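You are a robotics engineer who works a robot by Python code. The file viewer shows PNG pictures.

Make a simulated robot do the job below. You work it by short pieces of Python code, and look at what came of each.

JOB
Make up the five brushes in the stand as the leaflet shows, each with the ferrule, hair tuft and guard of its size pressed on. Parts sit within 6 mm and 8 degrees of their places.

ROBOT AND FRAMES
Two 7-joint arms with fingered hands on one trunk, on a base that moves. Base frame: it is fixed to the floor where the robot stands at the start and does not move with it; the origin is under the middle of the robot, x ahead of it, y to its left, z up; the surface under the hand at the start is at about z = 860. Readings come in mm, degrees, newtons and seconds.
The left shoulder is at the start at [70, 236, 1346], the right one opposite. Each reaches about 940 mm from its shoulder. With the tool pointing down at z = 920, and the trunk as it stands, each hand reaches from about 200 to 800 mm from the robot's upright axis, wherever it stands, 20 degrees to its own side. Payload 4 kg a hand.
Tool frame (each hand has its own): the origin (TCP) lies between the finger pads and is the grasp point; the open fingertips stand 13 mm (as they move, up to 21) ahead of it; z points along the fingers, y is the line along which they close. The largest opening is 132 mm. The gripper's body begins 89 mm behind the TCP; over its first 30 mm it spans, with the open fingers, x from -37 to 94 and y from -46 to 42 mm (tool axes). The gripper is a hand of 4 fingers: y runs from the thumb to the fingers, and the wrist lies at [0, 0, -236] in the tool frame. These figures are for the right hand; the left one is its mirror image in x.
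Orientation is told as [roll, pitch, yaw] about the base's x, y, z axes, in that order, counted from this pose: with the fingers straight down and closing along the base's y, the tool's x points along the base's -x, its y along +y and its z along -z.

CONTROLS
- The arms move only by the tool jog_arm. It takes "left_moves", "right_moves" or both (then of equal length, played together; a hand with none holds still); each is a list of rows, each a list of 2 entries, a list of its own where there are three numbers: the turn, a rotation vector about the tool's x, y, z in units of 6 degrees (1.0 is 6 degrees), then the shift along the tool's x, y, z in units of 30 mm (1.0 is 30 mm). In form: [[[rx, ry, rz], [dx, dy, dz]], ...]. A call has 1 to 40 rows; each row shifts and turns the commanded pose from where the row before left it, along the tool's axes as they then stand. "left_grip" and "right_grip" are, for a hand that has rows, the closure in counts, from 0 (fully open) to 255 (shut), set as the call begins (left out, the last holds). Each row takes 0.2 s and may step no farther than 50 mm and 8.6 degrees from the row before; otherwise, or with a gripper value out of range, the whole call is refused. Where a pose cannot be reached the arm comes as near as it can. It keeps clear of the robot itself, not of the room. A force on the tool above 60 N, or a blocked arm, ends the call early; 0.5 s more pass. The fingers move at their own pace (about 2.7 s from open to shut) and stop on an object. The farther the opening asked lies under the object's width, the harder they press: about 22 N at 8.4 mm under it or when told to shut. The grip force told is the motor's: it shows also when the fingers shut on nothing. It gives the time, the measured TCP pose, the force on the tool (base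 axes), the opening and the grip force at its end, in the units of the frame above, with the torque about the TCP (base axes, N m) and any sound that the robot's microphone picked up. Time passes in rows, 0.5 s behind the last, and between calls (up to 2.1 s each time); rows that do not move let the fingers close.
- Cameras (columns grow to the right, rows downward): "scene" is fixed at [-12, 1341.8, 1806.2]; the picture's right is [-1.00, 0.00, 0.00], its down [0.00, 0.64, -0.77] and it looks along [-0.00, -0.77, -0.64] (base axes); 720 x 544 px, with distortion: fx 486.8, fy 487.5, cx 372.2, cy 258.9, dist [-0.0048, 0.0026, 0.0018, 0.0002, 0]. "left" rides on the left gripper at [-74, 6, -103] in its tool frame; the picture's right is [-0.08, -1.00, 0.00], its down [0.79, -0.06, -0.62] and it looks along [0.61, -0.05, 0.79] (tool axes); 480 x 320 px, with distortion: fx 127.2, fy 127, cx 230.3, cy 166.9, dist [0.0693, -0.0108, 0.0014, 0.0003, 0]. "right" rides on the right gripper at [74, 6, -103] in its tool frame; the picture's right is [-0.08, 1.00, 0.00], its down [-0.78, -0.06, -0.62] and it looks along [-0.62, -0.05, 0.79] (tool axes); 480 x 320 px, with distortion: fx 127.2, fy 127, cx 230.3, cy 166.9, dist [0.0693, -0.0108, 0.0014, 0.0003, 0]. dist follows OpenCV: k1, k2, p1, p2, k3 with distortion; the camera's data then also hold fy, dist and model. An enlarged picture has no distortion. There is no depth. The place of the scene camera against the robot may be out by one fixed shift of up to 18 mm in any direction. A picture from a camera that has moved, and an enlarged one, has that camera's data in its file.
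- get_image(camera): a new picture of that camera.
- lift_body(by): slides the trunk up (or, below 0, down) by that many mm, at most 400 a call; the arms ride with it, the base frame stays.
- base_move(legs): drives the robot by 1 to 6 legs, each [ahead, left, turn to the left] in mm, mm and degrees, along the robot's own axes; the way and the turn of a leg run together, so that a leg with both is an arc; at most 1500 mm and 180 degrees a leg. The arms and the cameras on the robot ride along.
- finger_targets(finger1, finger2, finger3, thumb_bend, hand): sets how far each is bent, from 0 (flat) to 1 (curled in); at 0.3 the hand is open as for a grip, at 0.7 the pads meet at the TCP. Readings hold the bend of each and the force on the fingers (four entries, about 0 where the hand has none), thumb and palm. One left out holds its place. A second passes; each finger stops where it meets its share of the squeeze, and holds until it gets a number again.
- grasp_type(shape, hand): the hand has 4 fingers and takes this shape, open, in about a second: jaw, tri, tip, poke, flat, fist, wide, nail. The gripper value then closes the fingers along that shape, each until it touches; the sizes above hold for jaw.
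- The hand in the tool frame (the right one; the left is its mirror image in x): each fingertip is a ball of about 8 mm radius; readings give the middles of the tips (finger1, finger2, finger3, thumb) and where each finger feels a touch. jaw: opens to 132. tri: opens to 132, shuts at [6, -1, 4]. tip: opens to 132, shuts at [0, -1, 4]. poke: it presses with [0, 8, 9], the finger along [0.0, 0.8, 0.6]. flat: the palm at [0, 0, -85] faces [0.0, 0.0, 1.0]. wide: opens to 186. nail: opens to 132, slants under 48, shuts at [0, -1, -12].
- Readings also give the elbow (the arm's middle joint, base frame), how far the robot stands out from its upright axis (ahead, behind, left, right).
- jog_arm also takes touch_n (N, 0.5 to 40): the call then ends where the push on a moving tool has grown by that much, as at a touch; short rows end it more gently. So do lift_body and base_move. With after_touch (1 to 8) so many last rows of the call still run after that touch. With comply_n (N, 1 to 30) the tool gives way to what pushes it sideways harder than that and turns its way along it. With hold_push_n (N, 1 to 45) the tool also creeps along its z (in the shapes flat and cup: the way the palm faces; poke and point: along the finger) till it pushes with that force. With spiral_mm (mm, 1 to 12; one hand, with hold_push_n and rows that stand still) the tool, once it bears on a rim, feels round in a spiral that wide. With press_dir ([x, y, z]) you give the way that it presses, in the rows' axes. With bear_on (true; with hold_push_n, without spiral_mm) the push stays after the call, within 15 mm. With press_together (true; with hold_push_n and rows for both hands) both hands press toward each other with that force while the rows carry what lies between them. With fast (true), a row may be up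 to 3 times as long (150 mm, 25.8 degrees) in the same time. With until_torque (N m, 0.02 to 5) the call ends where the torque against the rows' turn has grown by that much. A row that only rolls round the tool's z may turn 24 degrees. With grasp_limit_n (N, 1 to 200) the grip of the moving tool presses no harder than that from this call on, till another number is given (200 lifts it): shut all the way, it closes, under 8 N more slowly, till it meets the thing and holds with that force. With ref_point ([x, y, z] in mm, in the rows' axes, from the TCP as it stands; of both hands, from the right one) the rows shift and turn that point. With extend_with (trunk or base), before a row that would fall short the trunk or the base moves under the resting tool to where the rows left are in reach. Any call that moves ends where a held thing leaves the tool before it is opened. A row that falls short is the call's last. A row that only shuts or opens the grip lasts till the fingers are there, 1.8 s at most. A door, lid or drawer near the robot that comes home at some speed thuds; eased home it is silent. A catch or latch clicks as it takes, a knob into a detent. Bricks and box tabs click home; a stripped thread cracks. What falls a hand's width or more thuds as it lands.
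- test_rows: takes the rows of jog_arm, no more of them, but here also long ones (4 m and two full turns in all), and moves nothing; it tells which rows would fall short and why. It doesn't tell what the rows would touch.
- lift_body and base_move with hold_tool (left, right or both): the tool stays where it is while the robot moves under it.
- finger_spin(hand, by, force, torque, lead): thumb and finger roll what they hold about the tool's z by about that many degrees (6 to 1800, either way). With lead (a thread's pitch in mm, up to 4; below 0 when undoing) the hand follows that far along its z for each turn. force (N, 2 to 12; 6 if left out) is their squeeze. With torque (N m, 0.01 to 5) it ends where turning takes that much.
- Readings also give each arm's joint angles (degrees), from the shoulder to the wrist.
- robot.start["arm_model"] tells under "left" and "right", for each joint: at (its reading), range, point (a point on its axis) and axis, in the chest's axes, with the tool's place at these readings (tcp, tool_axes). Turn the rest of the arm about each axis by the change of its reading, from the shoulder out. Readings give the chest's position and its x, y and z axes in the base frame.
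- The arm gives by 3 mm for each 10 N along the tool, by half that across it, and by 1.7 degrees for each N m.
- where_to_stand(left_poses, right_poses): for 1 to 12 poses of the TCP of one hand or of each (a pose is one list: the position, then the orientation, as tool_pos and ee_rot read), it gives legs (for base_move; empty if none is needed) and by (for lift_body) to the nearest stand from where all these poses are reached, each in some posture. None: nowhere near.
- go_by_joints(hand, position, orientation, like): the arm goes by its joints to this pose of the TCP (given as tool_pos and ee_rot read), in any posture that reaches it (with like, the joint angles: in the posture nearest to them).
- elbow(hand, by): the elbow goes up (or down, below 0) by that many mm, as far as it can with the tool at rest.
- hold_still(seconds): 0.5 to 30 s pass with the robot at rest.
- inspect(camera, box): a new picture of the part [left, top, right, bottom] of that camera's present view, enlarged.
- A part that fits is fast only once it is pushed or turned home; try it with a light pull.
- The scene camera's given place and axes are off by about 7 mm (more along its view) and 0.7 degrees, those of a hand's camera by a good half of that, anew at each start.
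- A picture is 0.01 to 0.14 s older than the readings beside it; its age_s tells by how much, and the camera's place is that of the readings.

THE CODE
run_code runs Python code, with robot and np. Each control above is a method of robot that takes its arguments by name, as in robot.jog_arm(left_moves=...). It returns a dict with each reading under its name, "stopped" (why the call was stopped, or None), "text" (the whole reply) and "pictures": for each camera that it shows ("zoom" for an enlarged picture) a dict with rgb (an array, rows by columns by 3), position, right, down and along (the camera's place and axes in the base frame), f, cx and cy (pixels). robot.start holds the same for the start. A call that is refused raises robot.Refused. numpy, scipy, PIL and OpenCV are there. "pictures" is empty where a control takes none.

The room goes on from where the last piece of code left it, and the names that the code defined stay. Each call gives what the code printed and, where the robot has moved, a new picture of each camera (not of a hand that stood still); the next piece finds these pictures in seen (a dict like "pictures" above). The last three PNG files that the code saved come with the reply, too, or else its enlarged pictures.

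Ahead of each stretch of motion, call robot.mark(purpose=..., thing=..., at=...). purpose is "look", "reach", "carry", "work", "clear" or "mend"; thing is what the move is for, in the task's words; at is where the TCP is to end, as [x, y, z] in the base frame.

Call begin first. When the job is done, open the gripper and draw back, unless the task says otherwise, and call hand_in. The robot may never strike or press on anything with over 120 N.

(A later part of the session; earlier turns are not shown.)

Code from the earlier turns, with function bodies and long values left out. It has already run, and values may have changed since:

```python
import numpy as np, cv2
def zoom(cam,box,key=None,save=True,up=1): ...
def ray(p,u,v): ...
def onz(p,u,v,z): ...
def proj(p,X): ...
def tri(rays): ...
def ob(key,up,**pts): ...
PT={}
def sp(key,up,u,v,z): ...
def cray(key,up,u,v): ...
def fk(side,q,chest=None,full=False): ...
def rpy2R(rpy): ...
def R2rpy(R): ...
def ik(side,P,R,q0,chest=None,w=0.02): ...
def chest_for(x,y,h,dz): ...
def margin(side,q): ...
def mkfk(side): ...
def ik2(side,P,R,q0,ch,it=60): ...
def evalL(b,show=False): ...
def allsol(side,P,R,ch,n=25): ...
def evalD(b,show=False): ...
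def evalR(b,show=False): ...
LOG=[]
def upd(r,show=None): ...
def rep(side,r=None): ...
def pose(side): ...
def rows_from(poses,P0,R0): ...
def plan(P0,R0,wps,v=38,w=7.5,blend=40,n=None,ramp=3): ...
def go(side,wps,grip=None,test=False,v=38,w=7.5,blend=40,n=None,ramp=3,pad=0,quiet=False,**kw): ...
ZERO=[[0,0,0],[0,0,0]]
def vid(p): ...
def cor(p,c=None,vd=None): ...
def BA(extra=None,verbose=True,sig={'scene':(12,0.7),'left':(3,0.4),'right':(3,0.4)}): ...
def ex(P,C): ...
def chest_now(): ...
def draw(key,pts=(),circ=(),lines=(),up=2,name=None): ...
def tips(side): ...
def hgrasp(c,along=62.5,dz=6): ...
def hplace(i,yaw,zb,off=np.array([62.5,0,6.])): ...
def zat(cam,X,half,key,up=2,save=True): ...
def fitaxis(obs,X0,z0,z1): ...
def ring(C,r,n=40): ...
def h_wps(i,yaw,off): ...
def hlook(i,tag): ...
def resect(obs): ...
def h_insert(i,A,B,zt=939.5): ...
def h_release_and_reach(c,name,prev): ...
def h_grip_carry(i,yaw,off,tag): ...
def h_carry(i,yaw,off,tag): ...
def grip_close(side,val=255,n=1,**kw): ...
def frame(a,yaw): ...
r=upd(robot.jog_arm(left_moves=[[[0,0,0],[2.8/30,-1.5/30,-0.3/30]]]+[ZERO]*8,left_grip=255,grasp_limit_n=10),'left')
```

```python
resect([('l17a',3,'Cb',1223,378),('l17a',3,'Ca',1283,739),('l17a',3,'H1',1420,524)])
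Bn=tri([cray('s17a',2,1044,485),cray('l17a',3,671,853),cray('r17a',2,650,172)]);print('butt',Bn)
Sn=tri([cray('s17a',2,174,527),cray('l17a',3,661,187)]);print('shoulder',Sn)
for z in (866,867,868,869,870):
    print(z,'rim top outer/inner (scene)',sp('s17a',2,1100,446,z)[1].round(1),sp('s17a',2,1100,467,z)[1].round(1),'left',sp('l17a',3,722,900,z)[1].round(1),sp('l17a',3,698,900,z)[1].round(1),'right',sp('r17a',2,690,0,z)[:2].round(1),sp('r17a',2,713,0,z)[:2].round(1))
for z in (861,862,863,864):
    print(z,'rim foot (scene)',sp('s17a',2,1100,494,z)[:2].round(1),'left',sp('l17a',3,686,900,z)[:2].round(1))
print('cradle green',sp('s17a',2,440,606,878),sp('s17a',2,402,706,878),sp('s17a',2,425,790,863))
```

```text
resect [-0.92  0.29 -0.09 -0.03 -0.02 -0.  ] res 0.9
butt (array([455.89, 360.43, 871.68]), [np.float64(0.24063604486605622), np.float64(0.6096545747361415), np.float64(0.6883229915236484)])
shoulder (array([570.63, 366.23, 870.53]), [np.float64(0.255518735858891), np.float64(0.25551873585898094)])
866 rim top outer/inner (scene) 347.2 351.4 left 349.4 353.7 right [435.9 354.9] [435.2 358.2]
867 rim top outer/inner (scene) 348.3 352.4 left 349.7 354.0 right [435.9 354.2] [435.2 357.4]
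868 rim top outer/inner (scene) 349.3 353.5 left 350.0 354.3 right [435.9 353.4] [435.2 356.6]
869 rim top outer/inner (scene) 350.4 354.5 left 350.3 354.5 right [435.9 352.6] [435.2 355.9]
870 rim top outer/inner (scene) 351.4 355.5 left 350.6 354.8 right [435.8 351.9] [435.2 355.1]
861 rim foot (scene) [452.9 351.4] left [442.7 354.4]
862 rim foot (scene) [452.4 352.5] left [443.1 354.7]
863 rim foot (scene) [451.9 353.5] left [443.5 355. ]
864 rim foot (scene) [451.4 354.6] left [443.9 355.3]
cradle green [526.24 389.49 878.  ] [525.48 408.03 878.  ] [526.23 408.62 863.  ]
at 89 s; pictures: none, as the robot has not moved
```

```python
RN=rpy2R((0,0,2.9))
T=np.array([548,376,900.])
wps=[(T+[0,3,25],(0,-6,2.9)),(T,RN)]
P,R=pose('left')
t=robot.test_rows(left_moves=rows_from(plan(P,R,wps+[(T-[0,0,35],RN)],blend=[20,1],n=12),P,R))['text'];print(t)
assert 'every row' in t
robot.mark(purpose='mend',thing='red handle',at=T.tolist())
r=upd(robot.grasp_type(shape='nail',hand='left'),'left')
r=go('left',wps,grip=180,n=11,blend=20)
zoom('left',[150,90,320,230],'l18a',up=2)
zat('scene',T+[0,20,20],110,'s18a',up=2)
```

```text
every row is in reach
left fingertips at the last pose, as now bent (base frame): [[571.0, 376.0, 863.0], [547.0, 385.0, 859.0], [525.0, 376.0, 862.0], [548.0, 372.0, 863.0]]
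t=90.3 left pos [549.3, 414.2, 979.3] rot [-0.2, -37.3, -1.5] F [0.0, -0.1, 0.8] T [0.01, 0.01, -0.01] gap 130.5 grip 0.0
    q [7.1, -9.7, 15.0, 108.2, -45.5, -77.2, 102.9] elbow [103.6, 289.9, 1059.5] tips [[-23.1, 93.0, -5.2], [0.3, 66.9, 7.3], [22.7, 94.9, -6.1], [0.6, -67.5, 7.2]] ff [0.1, 0.1, 0.0, 0.1, 0.1, 0.0]
t=93.0 left pos [550.1, 373.1, 898.3] rot [0.2, -0.4, 3.1] F [0.2, -0.1, -0.3] T [0.03, -0.01, -0.02] gap 38.9 grip 0.1
    q [24.4, -6.8, 1.0, 76.8, -32.2, -102.6, 110.6] elbow [196.3, 325.2, 1095.7] tips [[-22.5, 103.3, -12.3], [-0.8, 26.4, -11.0], [22.8, 101.8, -12.3], [-0.4, -29.6, -11.5]] ff [0.0, 0.1, 0.1, 0.0, 0.0, 0.1]
at 93 s; pictures: scene, left, l18a.png, s18a.png
```

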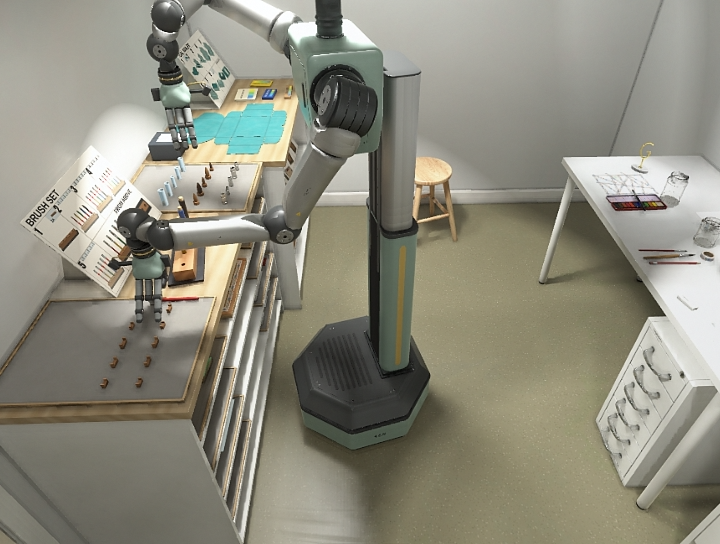

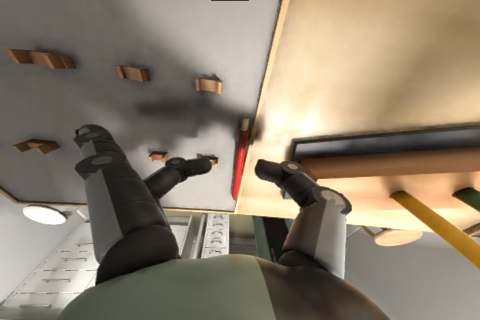

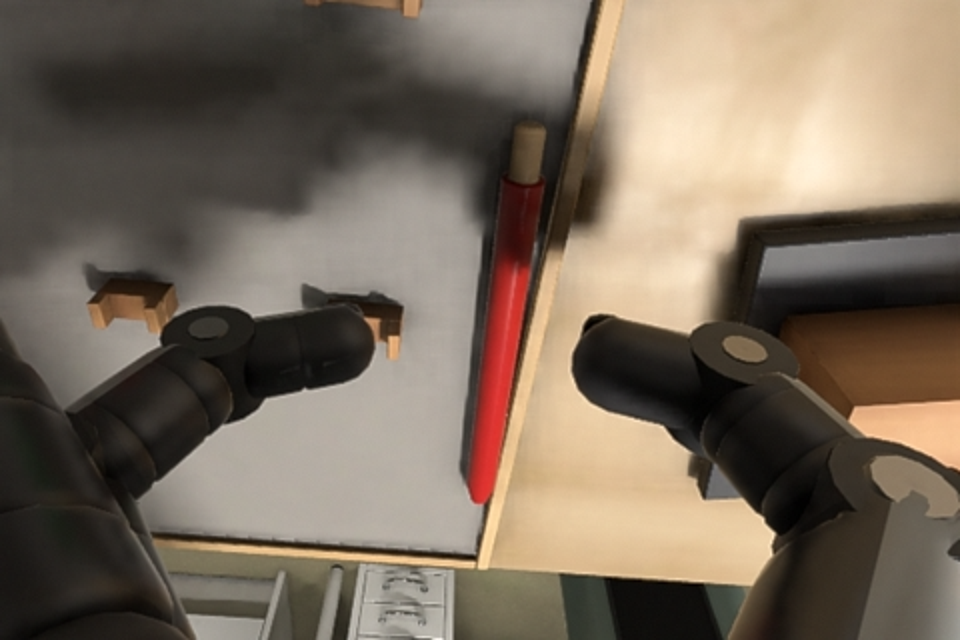

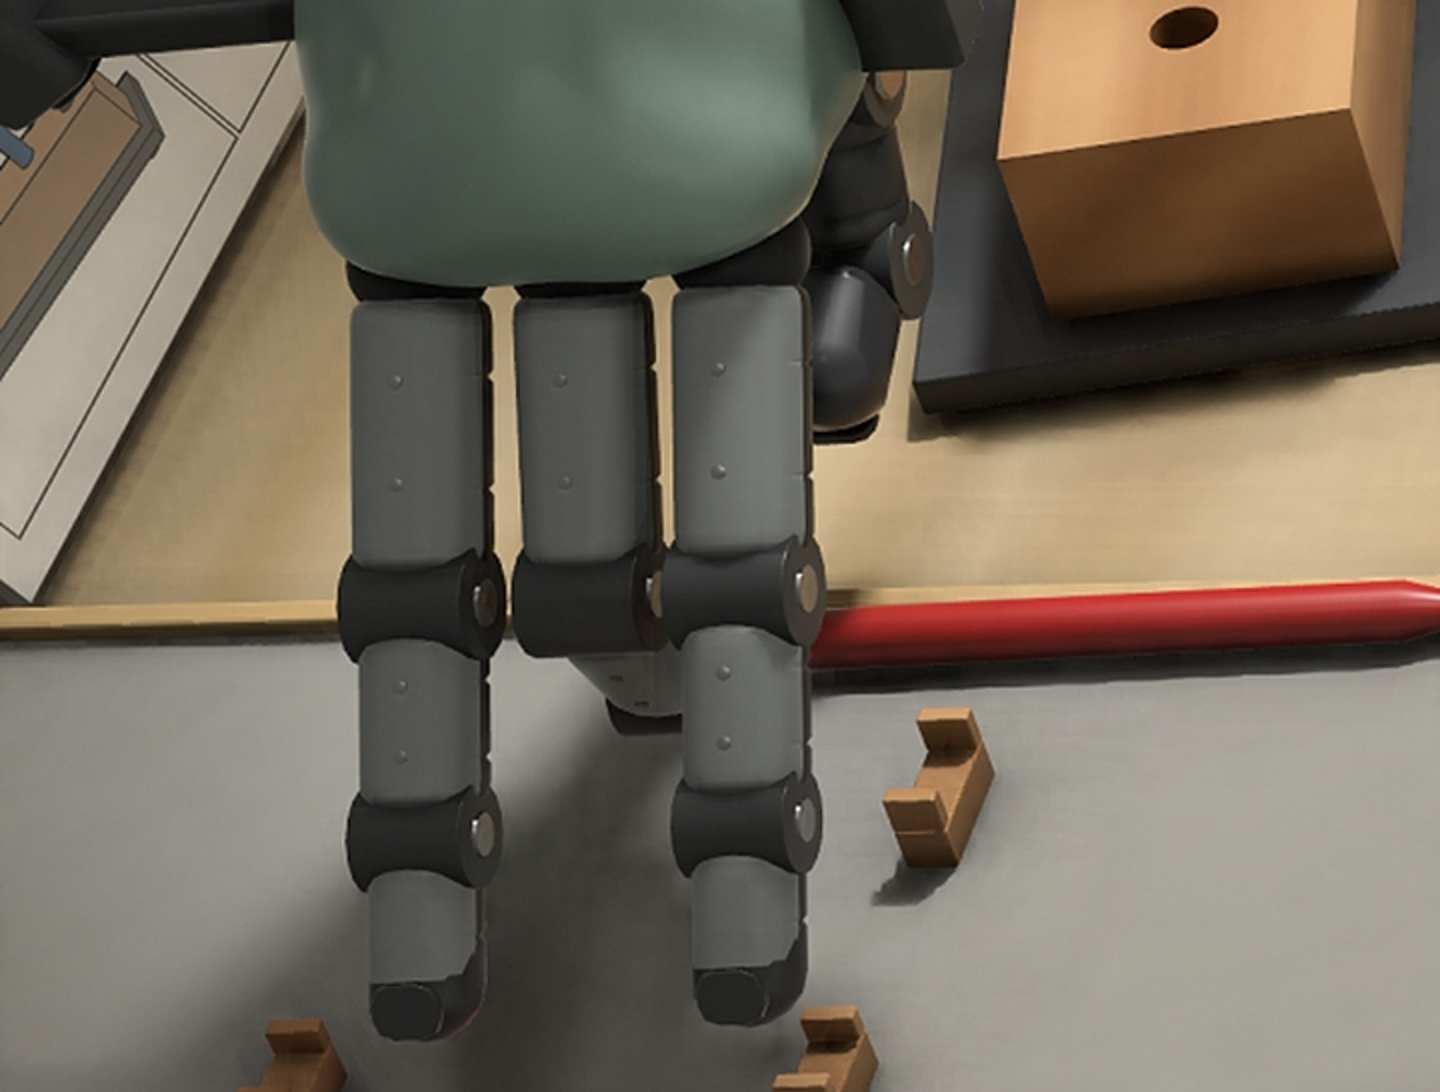

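```python
zoom('left',[245,150,295,185],'l18b',up=2)
zoom('left',[175,150,225,185],'l18c',up=2)
resect([('l18a',2,'Cb',852,406)])
P,R=pose('left')
def intool(key,up,u,v,axis,val,side='left'):
    P,R=pose(side);o,d=cray(key,up,u,v);oo=R.T@(o-P);dd=R.T@d;return oo+dd*(val-oo[axis])/dd[axis]
for x in (-4,-5,-6): print(x,intool('l18a',2,586,323,0,x),intool('l18a',2,612,316,0,x),intool('l18a',2,361,309,0,x))
for y in (-26,-24,-22,-20): print(y,intool('s18a',2,872,438,1,y))
print('handle',sp('l18a',2,523,183,870.5),sp('l18a',2,480,501,870.5),'rim',sp('l18a',2,546,243,869.5),sp('l18a',2,565,243,869.5))
print('cradle red',sp('s18a',2,830,1010,878),sp('s18a',2,800,1078,878))
```

```text
resect [-1.68 -0.66  0.72  0.02 -0.05 -0.01] res 0.075
-4 [ -4.   -19.87  -6.78] [ -4.   -25.82  -3.65] [-4.   25.43 -6.72]
-5 [ -5.   -19.43  -8.25] [ -5.   -25.29  -5.16] [-5.   25.2  -8.19]
-6 [ -6.   -18.99  -9.71] [ -6.   -24.76  -6.66] [-6.   24.97 -9.65]
-26 [  5.69 -26.     1.51]
-24 [  6.65 -24.    -0.28]
-22 [  7.61 -22.    -2.06]
-20 [  8.58 -20.    -3.84]
handle [569.17 366.4  870.5 ] [453.38 359.57 870.5 ] rim [554.25 357.62 869.5 ] [554.86 352.92 869.5 ]
cradle red [523.53 453.84 878.  ] [523.58 467.73 878.  ]
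at 93 s; pictures: l18b.png, l18c.png
```

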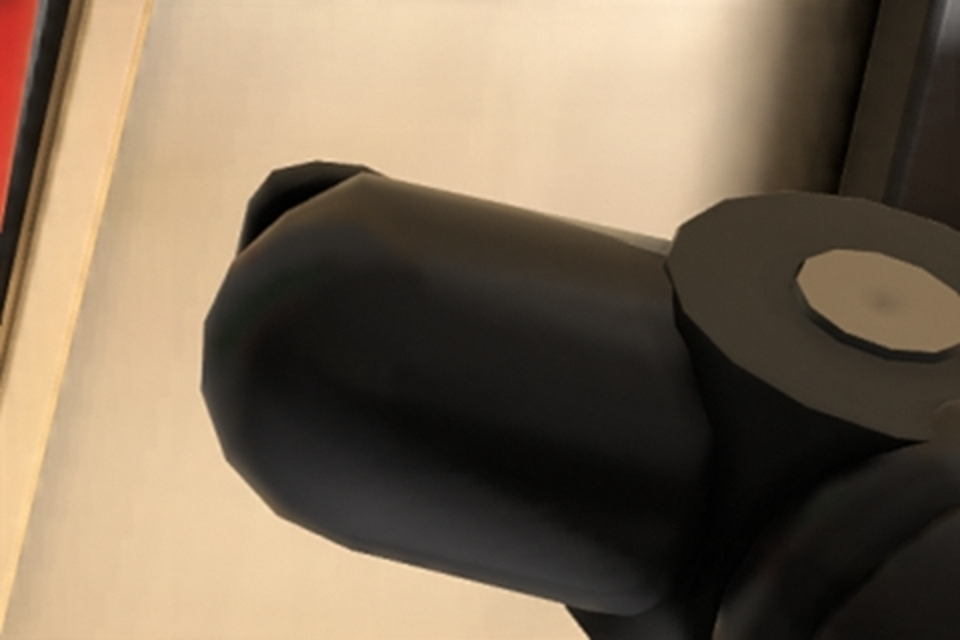

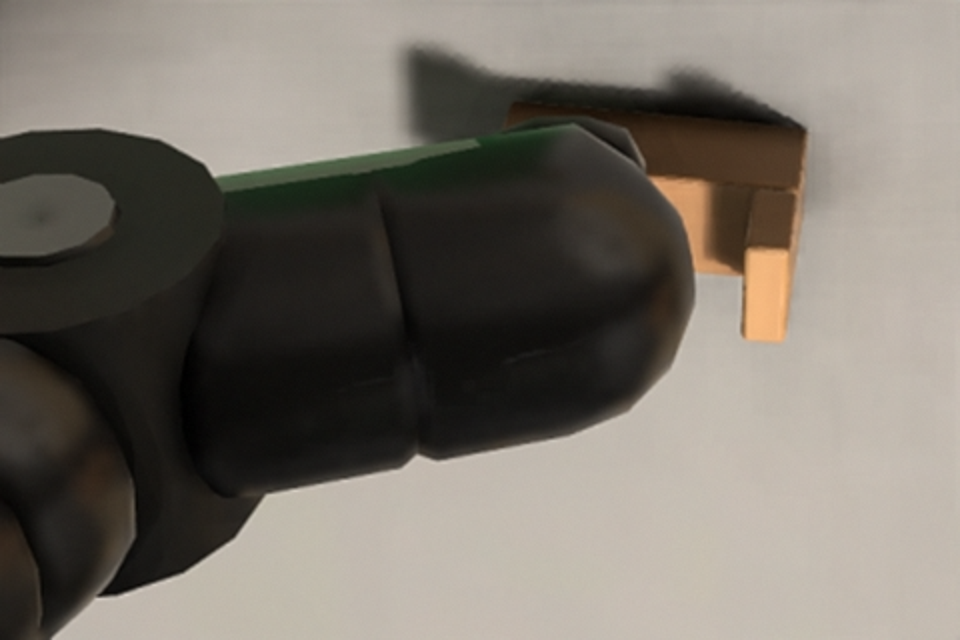

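```python
RN=rpy2R((0,0,-3.5));P,R=pose('left')
T=np.array([553.5,377.5,864.])
robot.mark(purpose='mend',thing='red handle',at=[553.5,377.5,868.5])
r=go('left',[(T+[0,0,16],RN),(T,RN)],v=4,w=3,blend=4,ramp=1,touch_n=2)
print(r.get('left_touch'))
zoom('left',[170,110,310,220],'l19a',up=2)
zat('scene',T+[0,20,20],110,'s19a',up=1)
```

```text
STOPPED: stopped in row 9 (left hand): the force on the tool changed by as much as was asked; the commanded pose now lies on the row's line, as far along as the tool got
t=95.7 left pos [551.9, 378.9, 866.6] rot [-0.2, 0.1, -3.6] F [0.2, -0.2, -0.1] T [-0.01, -0.01, 0.0] gap 38.3 grip 0.0
    q [25.7, -4.6, -0.1, 70.2, -33.6, -97.1, 106.1] elbow [203.5, 337.9, 1097.3] tips [[-22.5, 103.3, -12.3], [-0.8, 26.4, -11.0], [22.4, 100.8, -10.9], [0.1, -29.4, -11.8]] ff [0.0, 0.1, 0.0, 0.0, 0.3, 0.0]
None
at 96 s; pictures: scene, left, l19a.png, s19a.png
```

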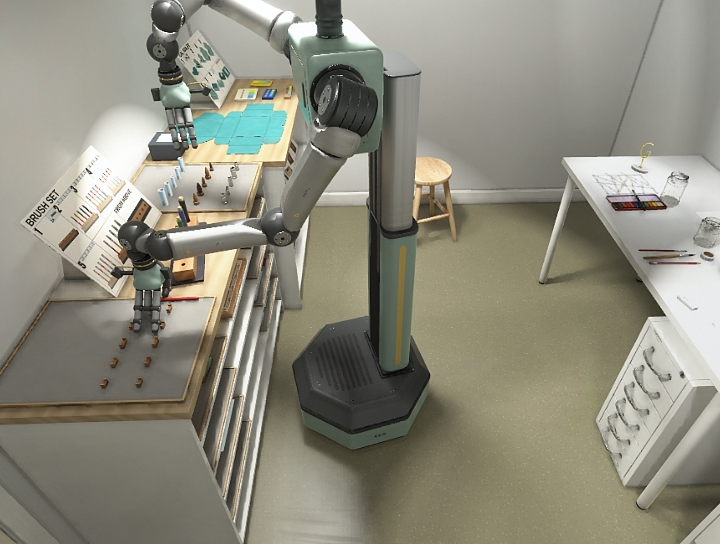

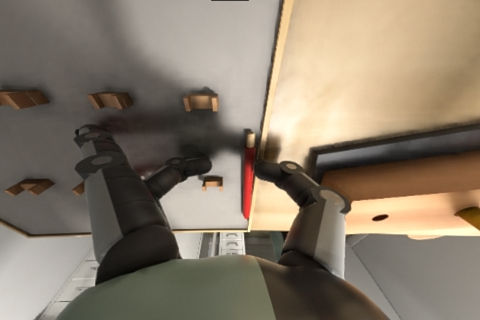

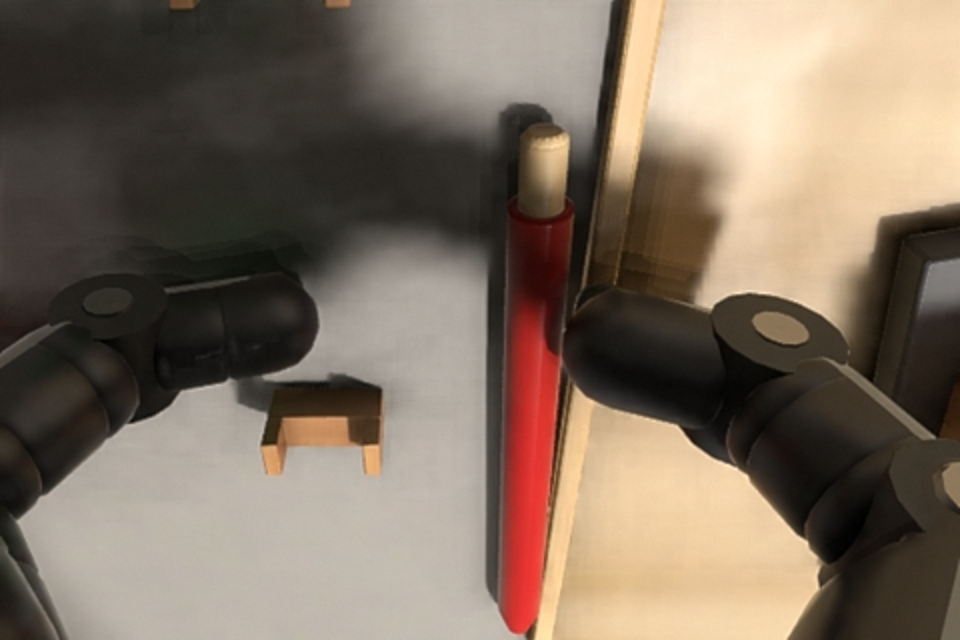

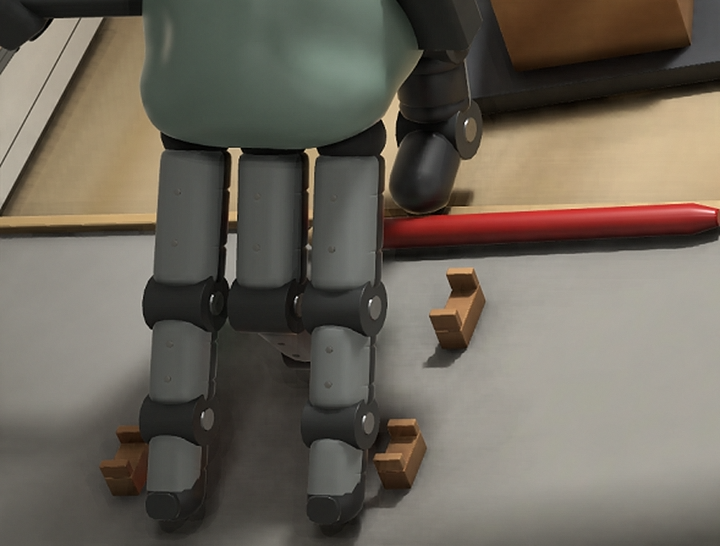

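```python
P,R=pose('left');RN=rpy2R((0,0,2.0))
T=P+[0,4.3,0.3]
robot.mark(purpose='mend',thing='red handle',at=T.tolist())
r=go('left',[(T,RN)],n=6,pad=2,grip=226,grasp_limit_n=5)
print(r.get('left_touch'))
zoom('left',[170,110,310,220],'l20a',up=2)
zat('scene',T+[-20,0,10],110,'s20a',up=1)
```

```text
t=97.8 left pos [553.8, 384.0, 866.3] rot [0.3, 0.1, 1.8] F [0.4, -0.2, 0.5] T [-0.01, 0.01, -0.01] gap 15.7 grip 0.1
    q [25.4, -4.1, -1.1, 70.6, -30.7, -96.8, 109.3] elbow [199.0, 340.3, 1095.8] tips [[-22.7, 101.1, -10.6], [-0.1, 15.7, -11.6], [22.4, 100.8, -10.9], [-0.2, -17.4, -12.5]] ff [0.0, 0.1, 0.0, 0.0, 0.1, 0.0]
None
at 98 s; pictures: scene, left, l20a.png, s20a.png
```

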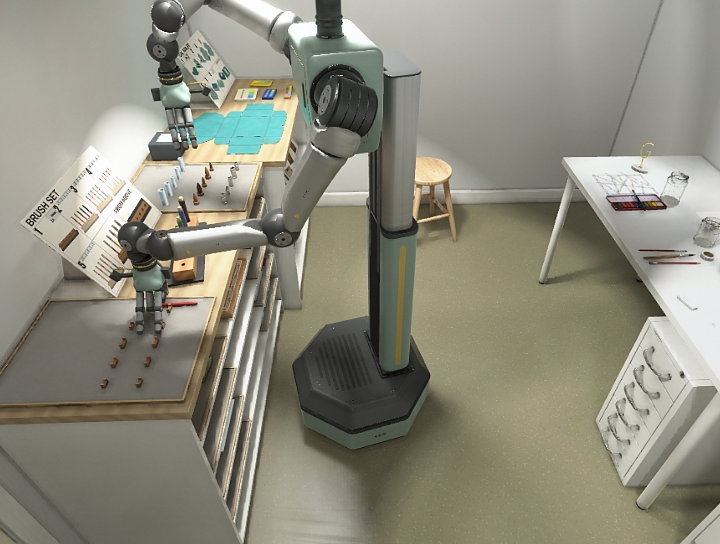

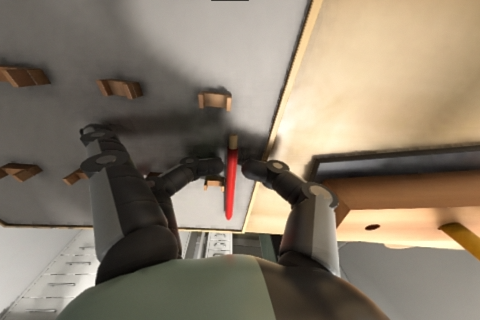

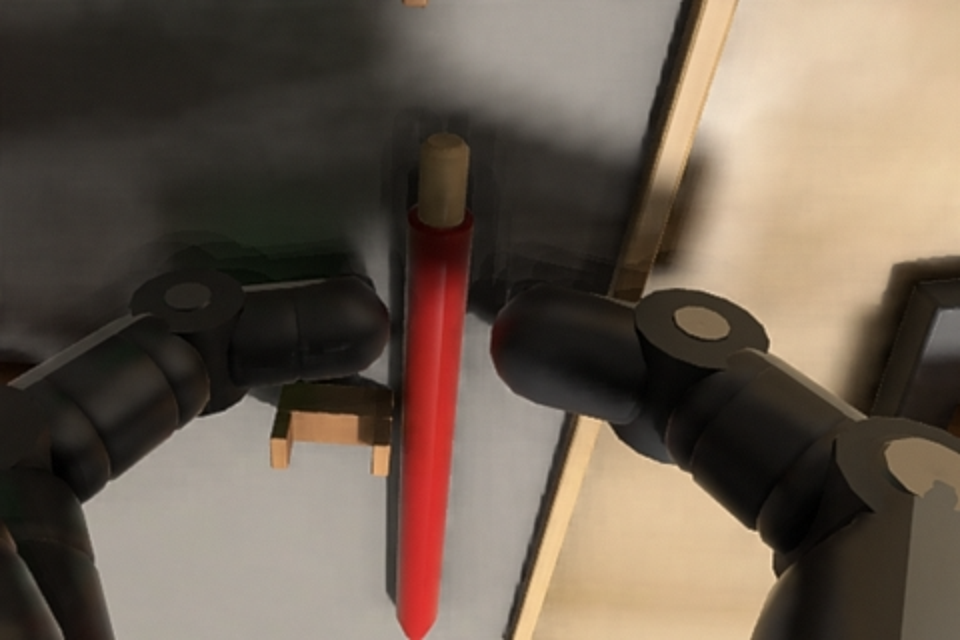

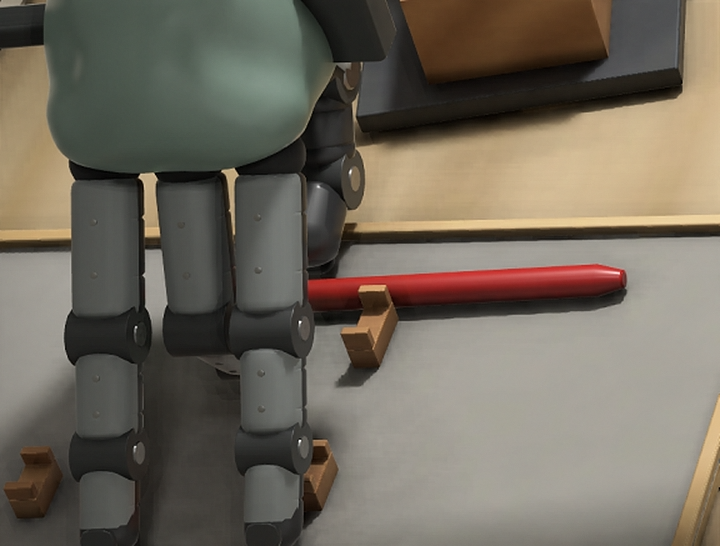

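```python
robot.mark(purpose='mend',thing='red handle',at=[553.8,384,862])
r=upd(robot.jog_arm(left_moves=[ZERO]*5,hold_push_n=3),'left');print(r.get('left_touch'),r['text'][-200:])
r=upd(robot.jog_arm(left_moves=[ZERO]*7,left_grip=255,grasp_limit_n=5,hold_push_n=3),'left');print(r.get('left_touch'))
zoom('left',[170,110,310,220],'l21a',up=2)
```

```text
t=99.2 left pos [552.1, 383.1, 864.3] rot [0.2, -0.2, 1.9] F [1.7, 0.7, 3.6] T [-0.04, 0.02, 0.06] gap 15.7 grip 0.1
    q [25.5, -3.9, -1.3, 70.0, -30.6, -96.1, 109.3] elbow [199.0, 340.3, 1095.8] tips [[-22.7, 101.1, -10.6], [-0.1, 15.7, -11.6], [22.4, 100.8, -10.9], [-0.1, -16.6, -13.0]] ff [0.0, 0.0, 0.2, 0.0, 3.1, 0.1]
[None, None, [22.3, 85.7, -14.8], [0.1, -28.1, -5.2]] , y, heading: [20.0, 75.8, 16.0]
stands out: [699.0, 288.0, 296.0, 501.0]
chest position: [25.1, 72.1, 1396.5]
chest axes: [[0.9619, 0.2733, -0.0032], [-0.2733, 0.9619, 0.0006], [0.0033, 0.0003, 1.0]]
t=101.4 left pos [553.2, 385.5, 866.4] rot [0.8, 0.0, 1.9] F [-0.3, 3.8, 4.5] T [0.37, 0.04, -0.05] gap 5.2 grip 5.4
    q [25.7, -3.7, -1.6, 70.2, -30.5, -96.6, 109.4] elbow [200.9, 344.4, 1098.3] tips [[-22.8, 94.1, -4.8], [-0.1, 9.3, -11.1], [22.8, 96.1, -6.3], [0.0, -13.3, -13.0]] ff [2.3, 2.9, 4.3, 0.1, 2.8, 0.0]
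[[-23.0, 94.2, 0.5], [0.2, 3.3, -8.2], [22.7, 84.8, -10.4], [0.3, -4.6, -7.6]]
at 101 s; pictures: scene, left, l21a.png
```

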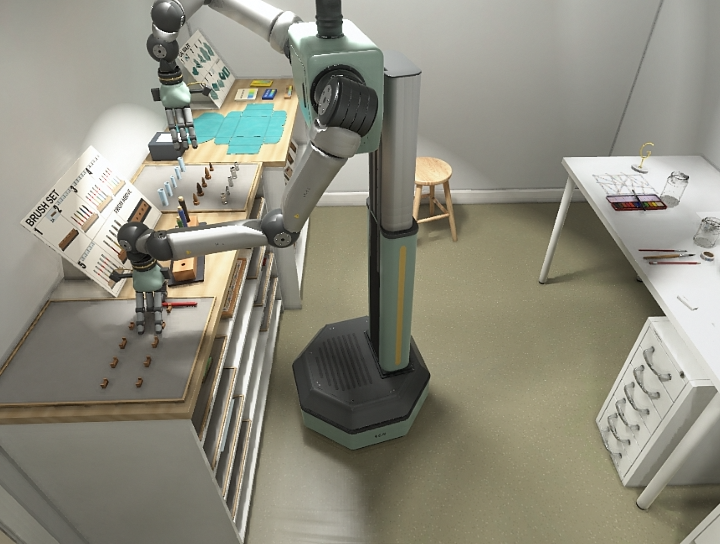

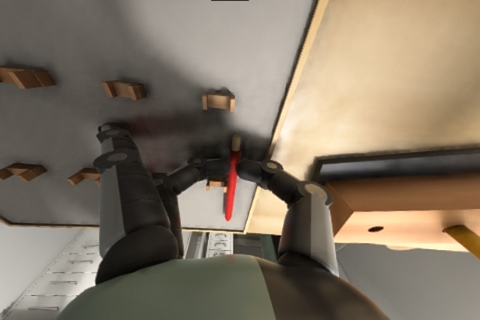

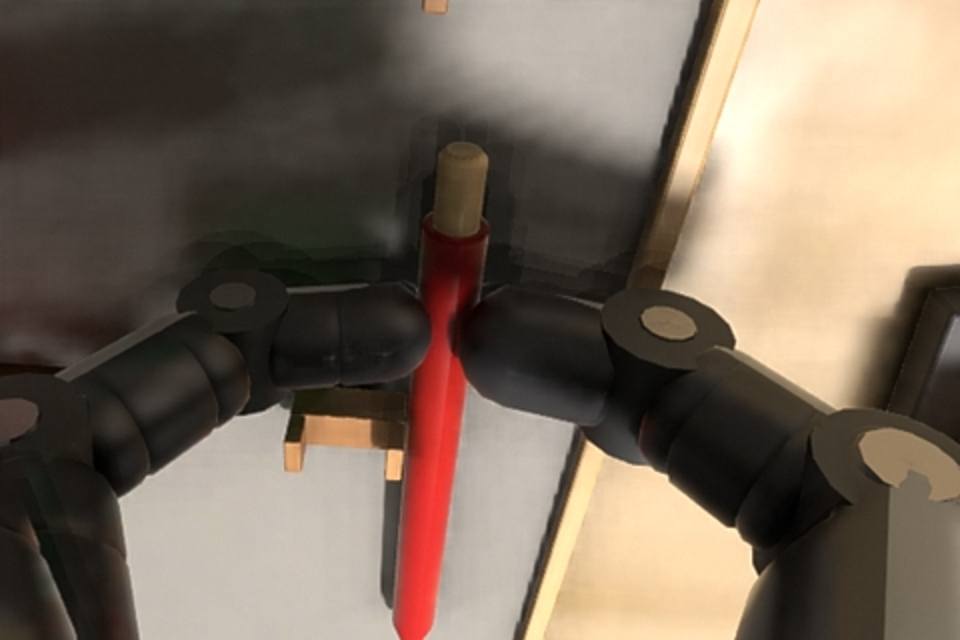

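```python
P,R=pose('left')
robot.mark(purpose='mend',thing='red handle',at=(P+[0,0,18]).tolist())
r=upd(robot.jog_arm(left_moves=[[[0,0,0],[0,0,-4/30]],[[0,0,0],[0,0,-7/30]],[[0,0,0],[0,0,-7/30]]]+[ZERO]*4),'left');print(r.get('left_touch'))
zoom('left',[170,110,310,230],'l22a',up=2)
zat('scene',P+[-30,0,20],100,'s22a',up=1)
```

```text
t=102.9 left pos [553.8, 384.1, 883.7] rot [0.1, 0.2, 1.8] F [0.4, -0.5, -0.8] T [0.02, 0.01, -0.01] gap 5.2 grip 4.7
    q [25.7, -5.1, 0.2, 72.7, -30.6, -99.6, 108.3] elbow [204.1, 338.8, 1098.5] tips [[-23.5, 91.5, -2.3], [-0.1, 9.3, -11.1], [23.0, 90.6, -2.6], [0.0, -13.3, -13.0]] ff [0.0, 2.9, 0.0, 0.0, 3.0, 0.0]
[None, [1.1, 2.5, -7.8], None, [0.7, -4.5, -7.9]]
at 103 s; pictures: scene, left, l22a.png, s22a.png
```

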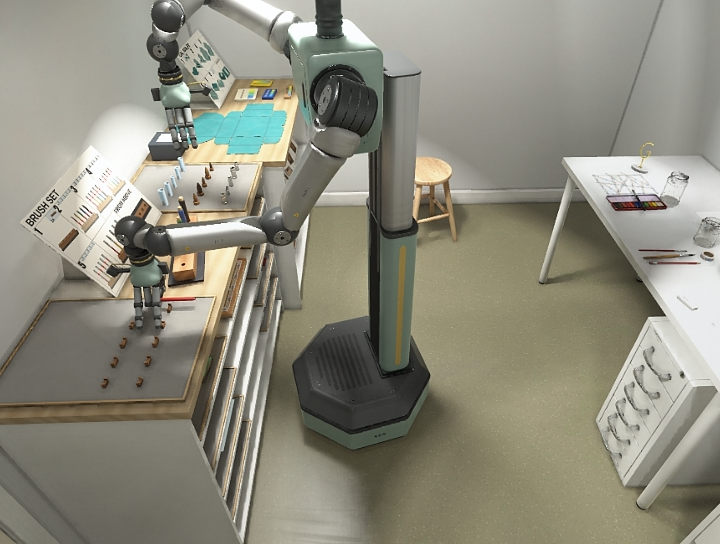

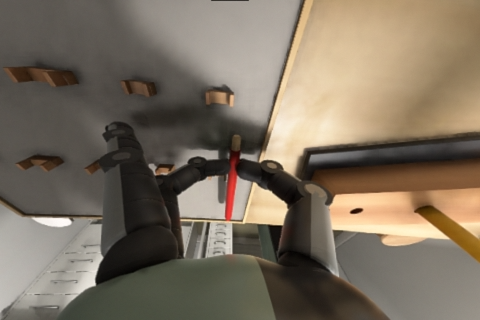

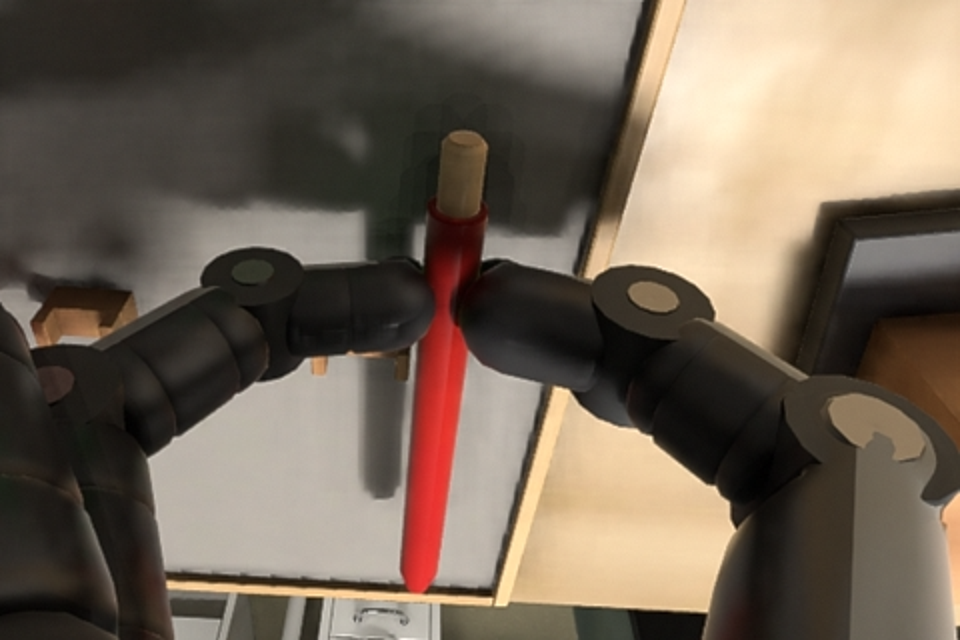

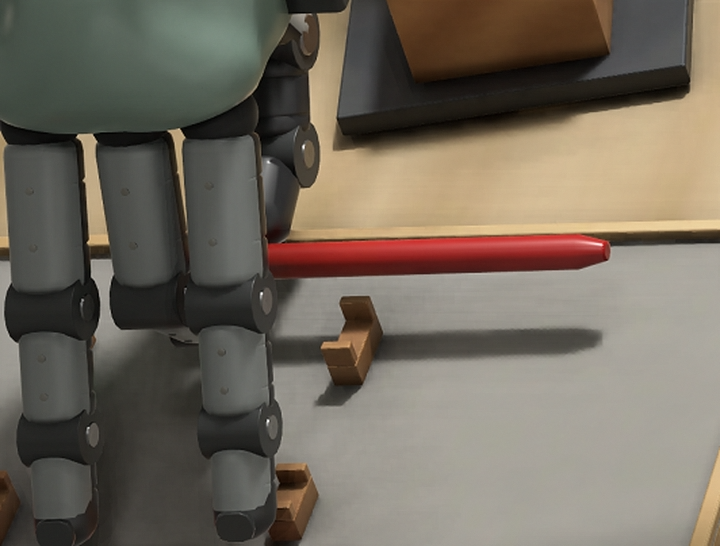

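```python
P,R=pose('left')
Bn=tri([cray('s22a',1,606,250),cray('l22a',2,418,587)]);print(Bn,R.T@(Bn[0]-P))
off=R.T@(Bn[0]-P)
Pp,Rp=hplace(1,-12,917,off);print(Pp)
wps=[(P+[0,0,45],(0,-8,1.8)),((530,340,1020),(0,-65,-6)),(Pp+[-3,20,15],Rp),(Pp,Rp)]
t=robot.test_rows(left_moves=rows_from(plan(P,R,wps+[(Pp-[0,0,46],Rp),(Pp-[0,0,40]-Rp[:,2]*50,Rp)],v=28,w=6.5,blend=[25,60,25,1,1]),P,R))['text'];print(t)
assert 'every row' in t
robot.mark(purpose='mend',thing='red handle',at=Pp.tolist())
r=go('left',wps,v=28,w=6.5,blend=[25,60,25])
H=PT['H1']
zat('scene',H+[0,0,65],110,'s23a',up=2)
zat('right',H+[0,0,45],90,'r23a',up=2)
zoom('left',[170,110,310,250],'l23a',up=2)
```

```text
(array([455.25, 380.87, 889.92]), [np.float64(0.9245739898940991), np.float64(0.9245739898942165)]) [98.62 -0.12 -5.88]
[ 526.07  254.6  1015.62]
every row is in reach
left fingertips at the last pose, as now bent (base frame): [[492.0, 354.0, 997.0], [468.0, 276.0, 974.0], [493.0, 353.0, 951.0], [461.0, 255.0, 974.0]]
t=106.9 left pos [523.7, 254.3, 1013.5] rot [-11.6, -89.9, -0.4] F [-0.1, 0.2, 0.1] T [0.05, -0.03, 0.01] gap 2.3 grip 5.5
    q [-20.5, -3.8, -5.9, 107.2, -23.5, 0.5, 83.7] elbow [-57.9, 266.4, 1060.9] tips [[-23.5, 91.5, -2.3], [0.2, 9.2, -10.2], [23.0, 90.6, -2.6], [0.7, -12.5, -13.4]] ff [0.1, 4.1, 0.1, 0.0, 4.2, 0.0]
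at 107 s; pictures: scene, left, s23a.png, r23a.png, l23a.png
```

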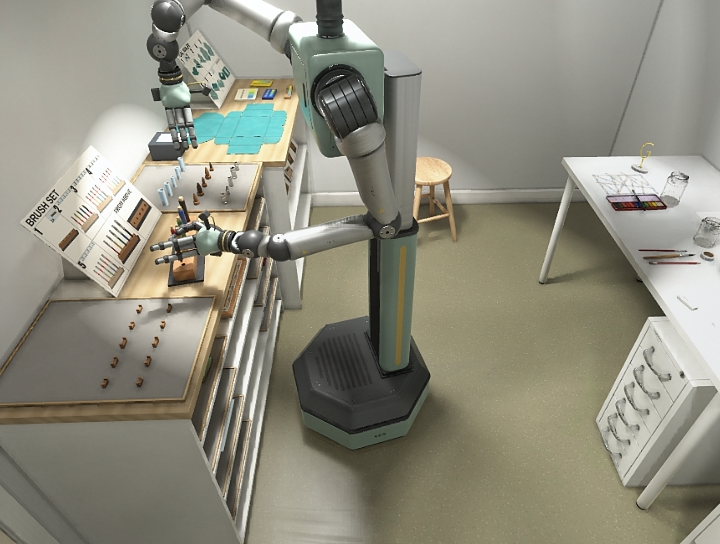

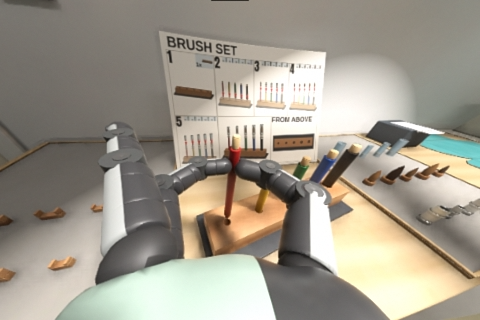

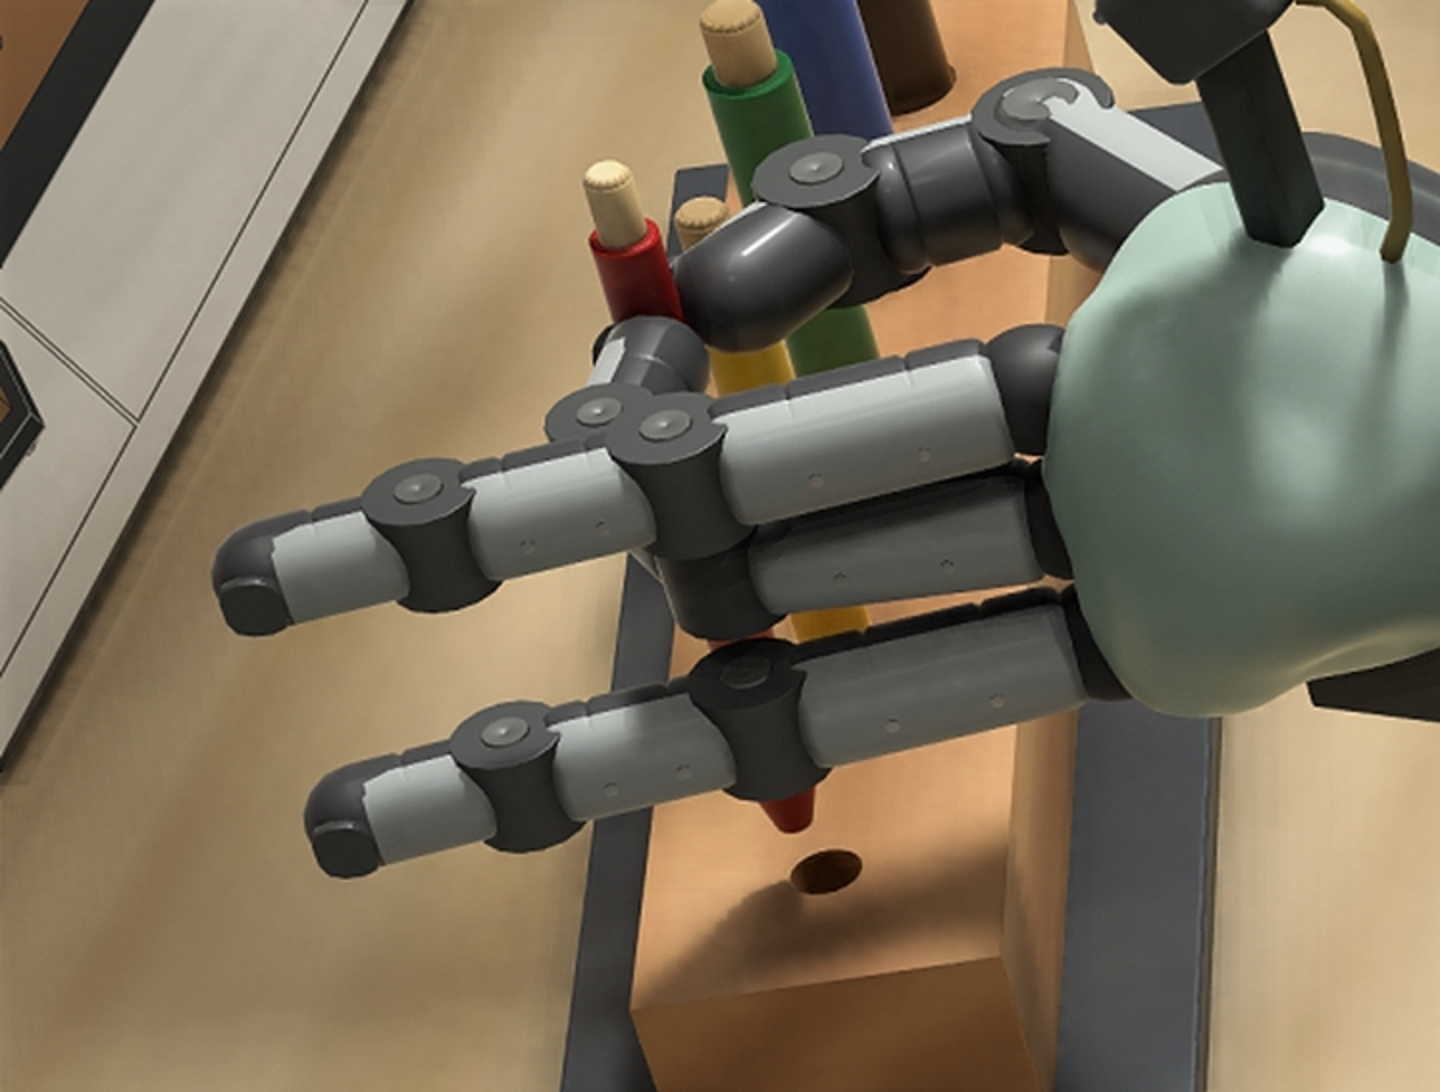

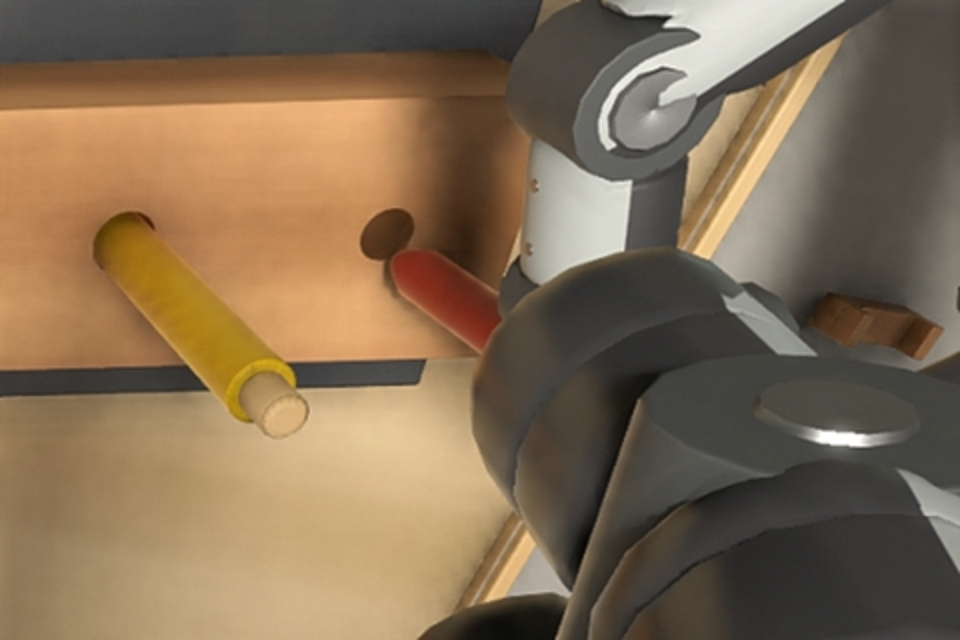

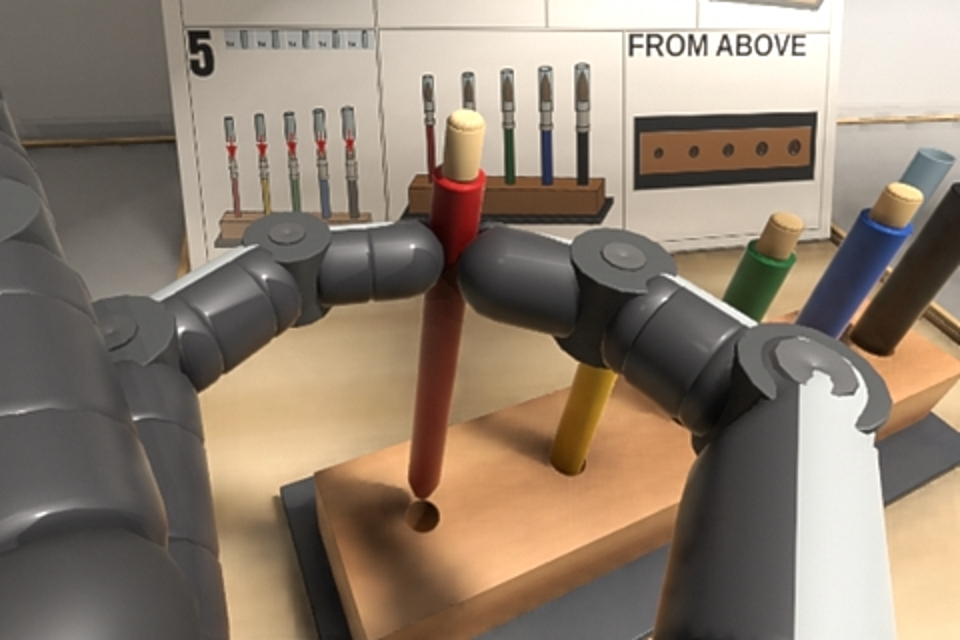

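```python
resect([('l23a',2,'H1',423,516),('l23a',2,'K3',787,220),('l23a',2,'K4',906,191),('l23a',2,'Cb',315,473)])
resect([('r23a',2,'H1',387,234)])
top=tri([cray('s23a',2,607,174),cray('l23a',2,465,117)]);bt=tri([cray('s23a',2,795,824),cray('l23a',2,423,492),cray('r23a',2,403,263)]);print(top,bt,PT['H1'],sp('s23a',2,826,872,905.5))
A,B,e=fitaxis([('l23a',2,465,117),('l23a',2,459,178),('l23a',2,426,470),('l23a',2,423,492),('s23a',2,607,174),('s23a',2,624,238),('s23a',2,795,824),('r23a',2,403,263),('r23a',2,470,310)],PT['H1'],bt[0][2],bt[0][2]+126.2)
print(A,B,e)
P,R=pose('left');d=PT['H1']-A;d[2]=0;print(d)
assert np.linalg.norm(d)<7
d2=PT['H1']-(A+(B-A)*.2);d2[2]=0
dz=A[2]-871.5
T=P+d2-[0,0,dz]
robot.mark(purpose='mend',thing='red handle',at=T.tolist())
r=go('left',[(P+d+[0,0,-5],R),(P+d+[0,0,-16],R),(T,R)],v=5,blend=3,ramp=1,touch_n=2.5)
zoom('left',[170,110,310,250],'l24a',up=2)
```

```text
resect [ 0.69  0.07  0.54 -0.01 -0.02  0.1 ] res 0.275
resect [ 0.58  0.53 -0.1  -0.06  0.08  0.06] res 0.05
(array([ 519.32,  256.72, 1042.13]), [np.float64(0.11809101146449023), np.float64(0.11809101146432799)]) (array([522.74, 256.07, 915.54]), [np.float64(0.17275873211324874), np.float64(0.0721254471231921), np.float64(0.23763633476743537)]) [520.29 255.71 905.52] [520.15 255.94 905.5 ]
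[522.81 255.9  915.54] [ 519.52  256.53 1041.74] [-0.08  0.07  0.03 -0.14  0.1  -0.1   0.16  0.08  0.04]
[-2.52 -0.2   0.  ]
t=109.1 left pos [523.6, 254.2, 970.9] rot [-7.9, -89.8, -4.2] F [0.5, 0.4, -0.9] T [-0.01, 0.0, -0.01] gap 2.3 grip 5.4
    q [-19.3, -3.2, -5.7, 99.2, -23.6, 7.1, 81.6] elbow [-52.9, 271.7, 1060.9] tips [[-23.5, 91.5, -2.3], [0.2, 9.2, -10.2], [23.0, 90.6, -2.6], [0.7, -12.5, -13.4]] ff [0.0, 4.4, 0.0, 0.1, 4.1, 0.0]
at 109 s; pictures: scene, left, l24a.png
```

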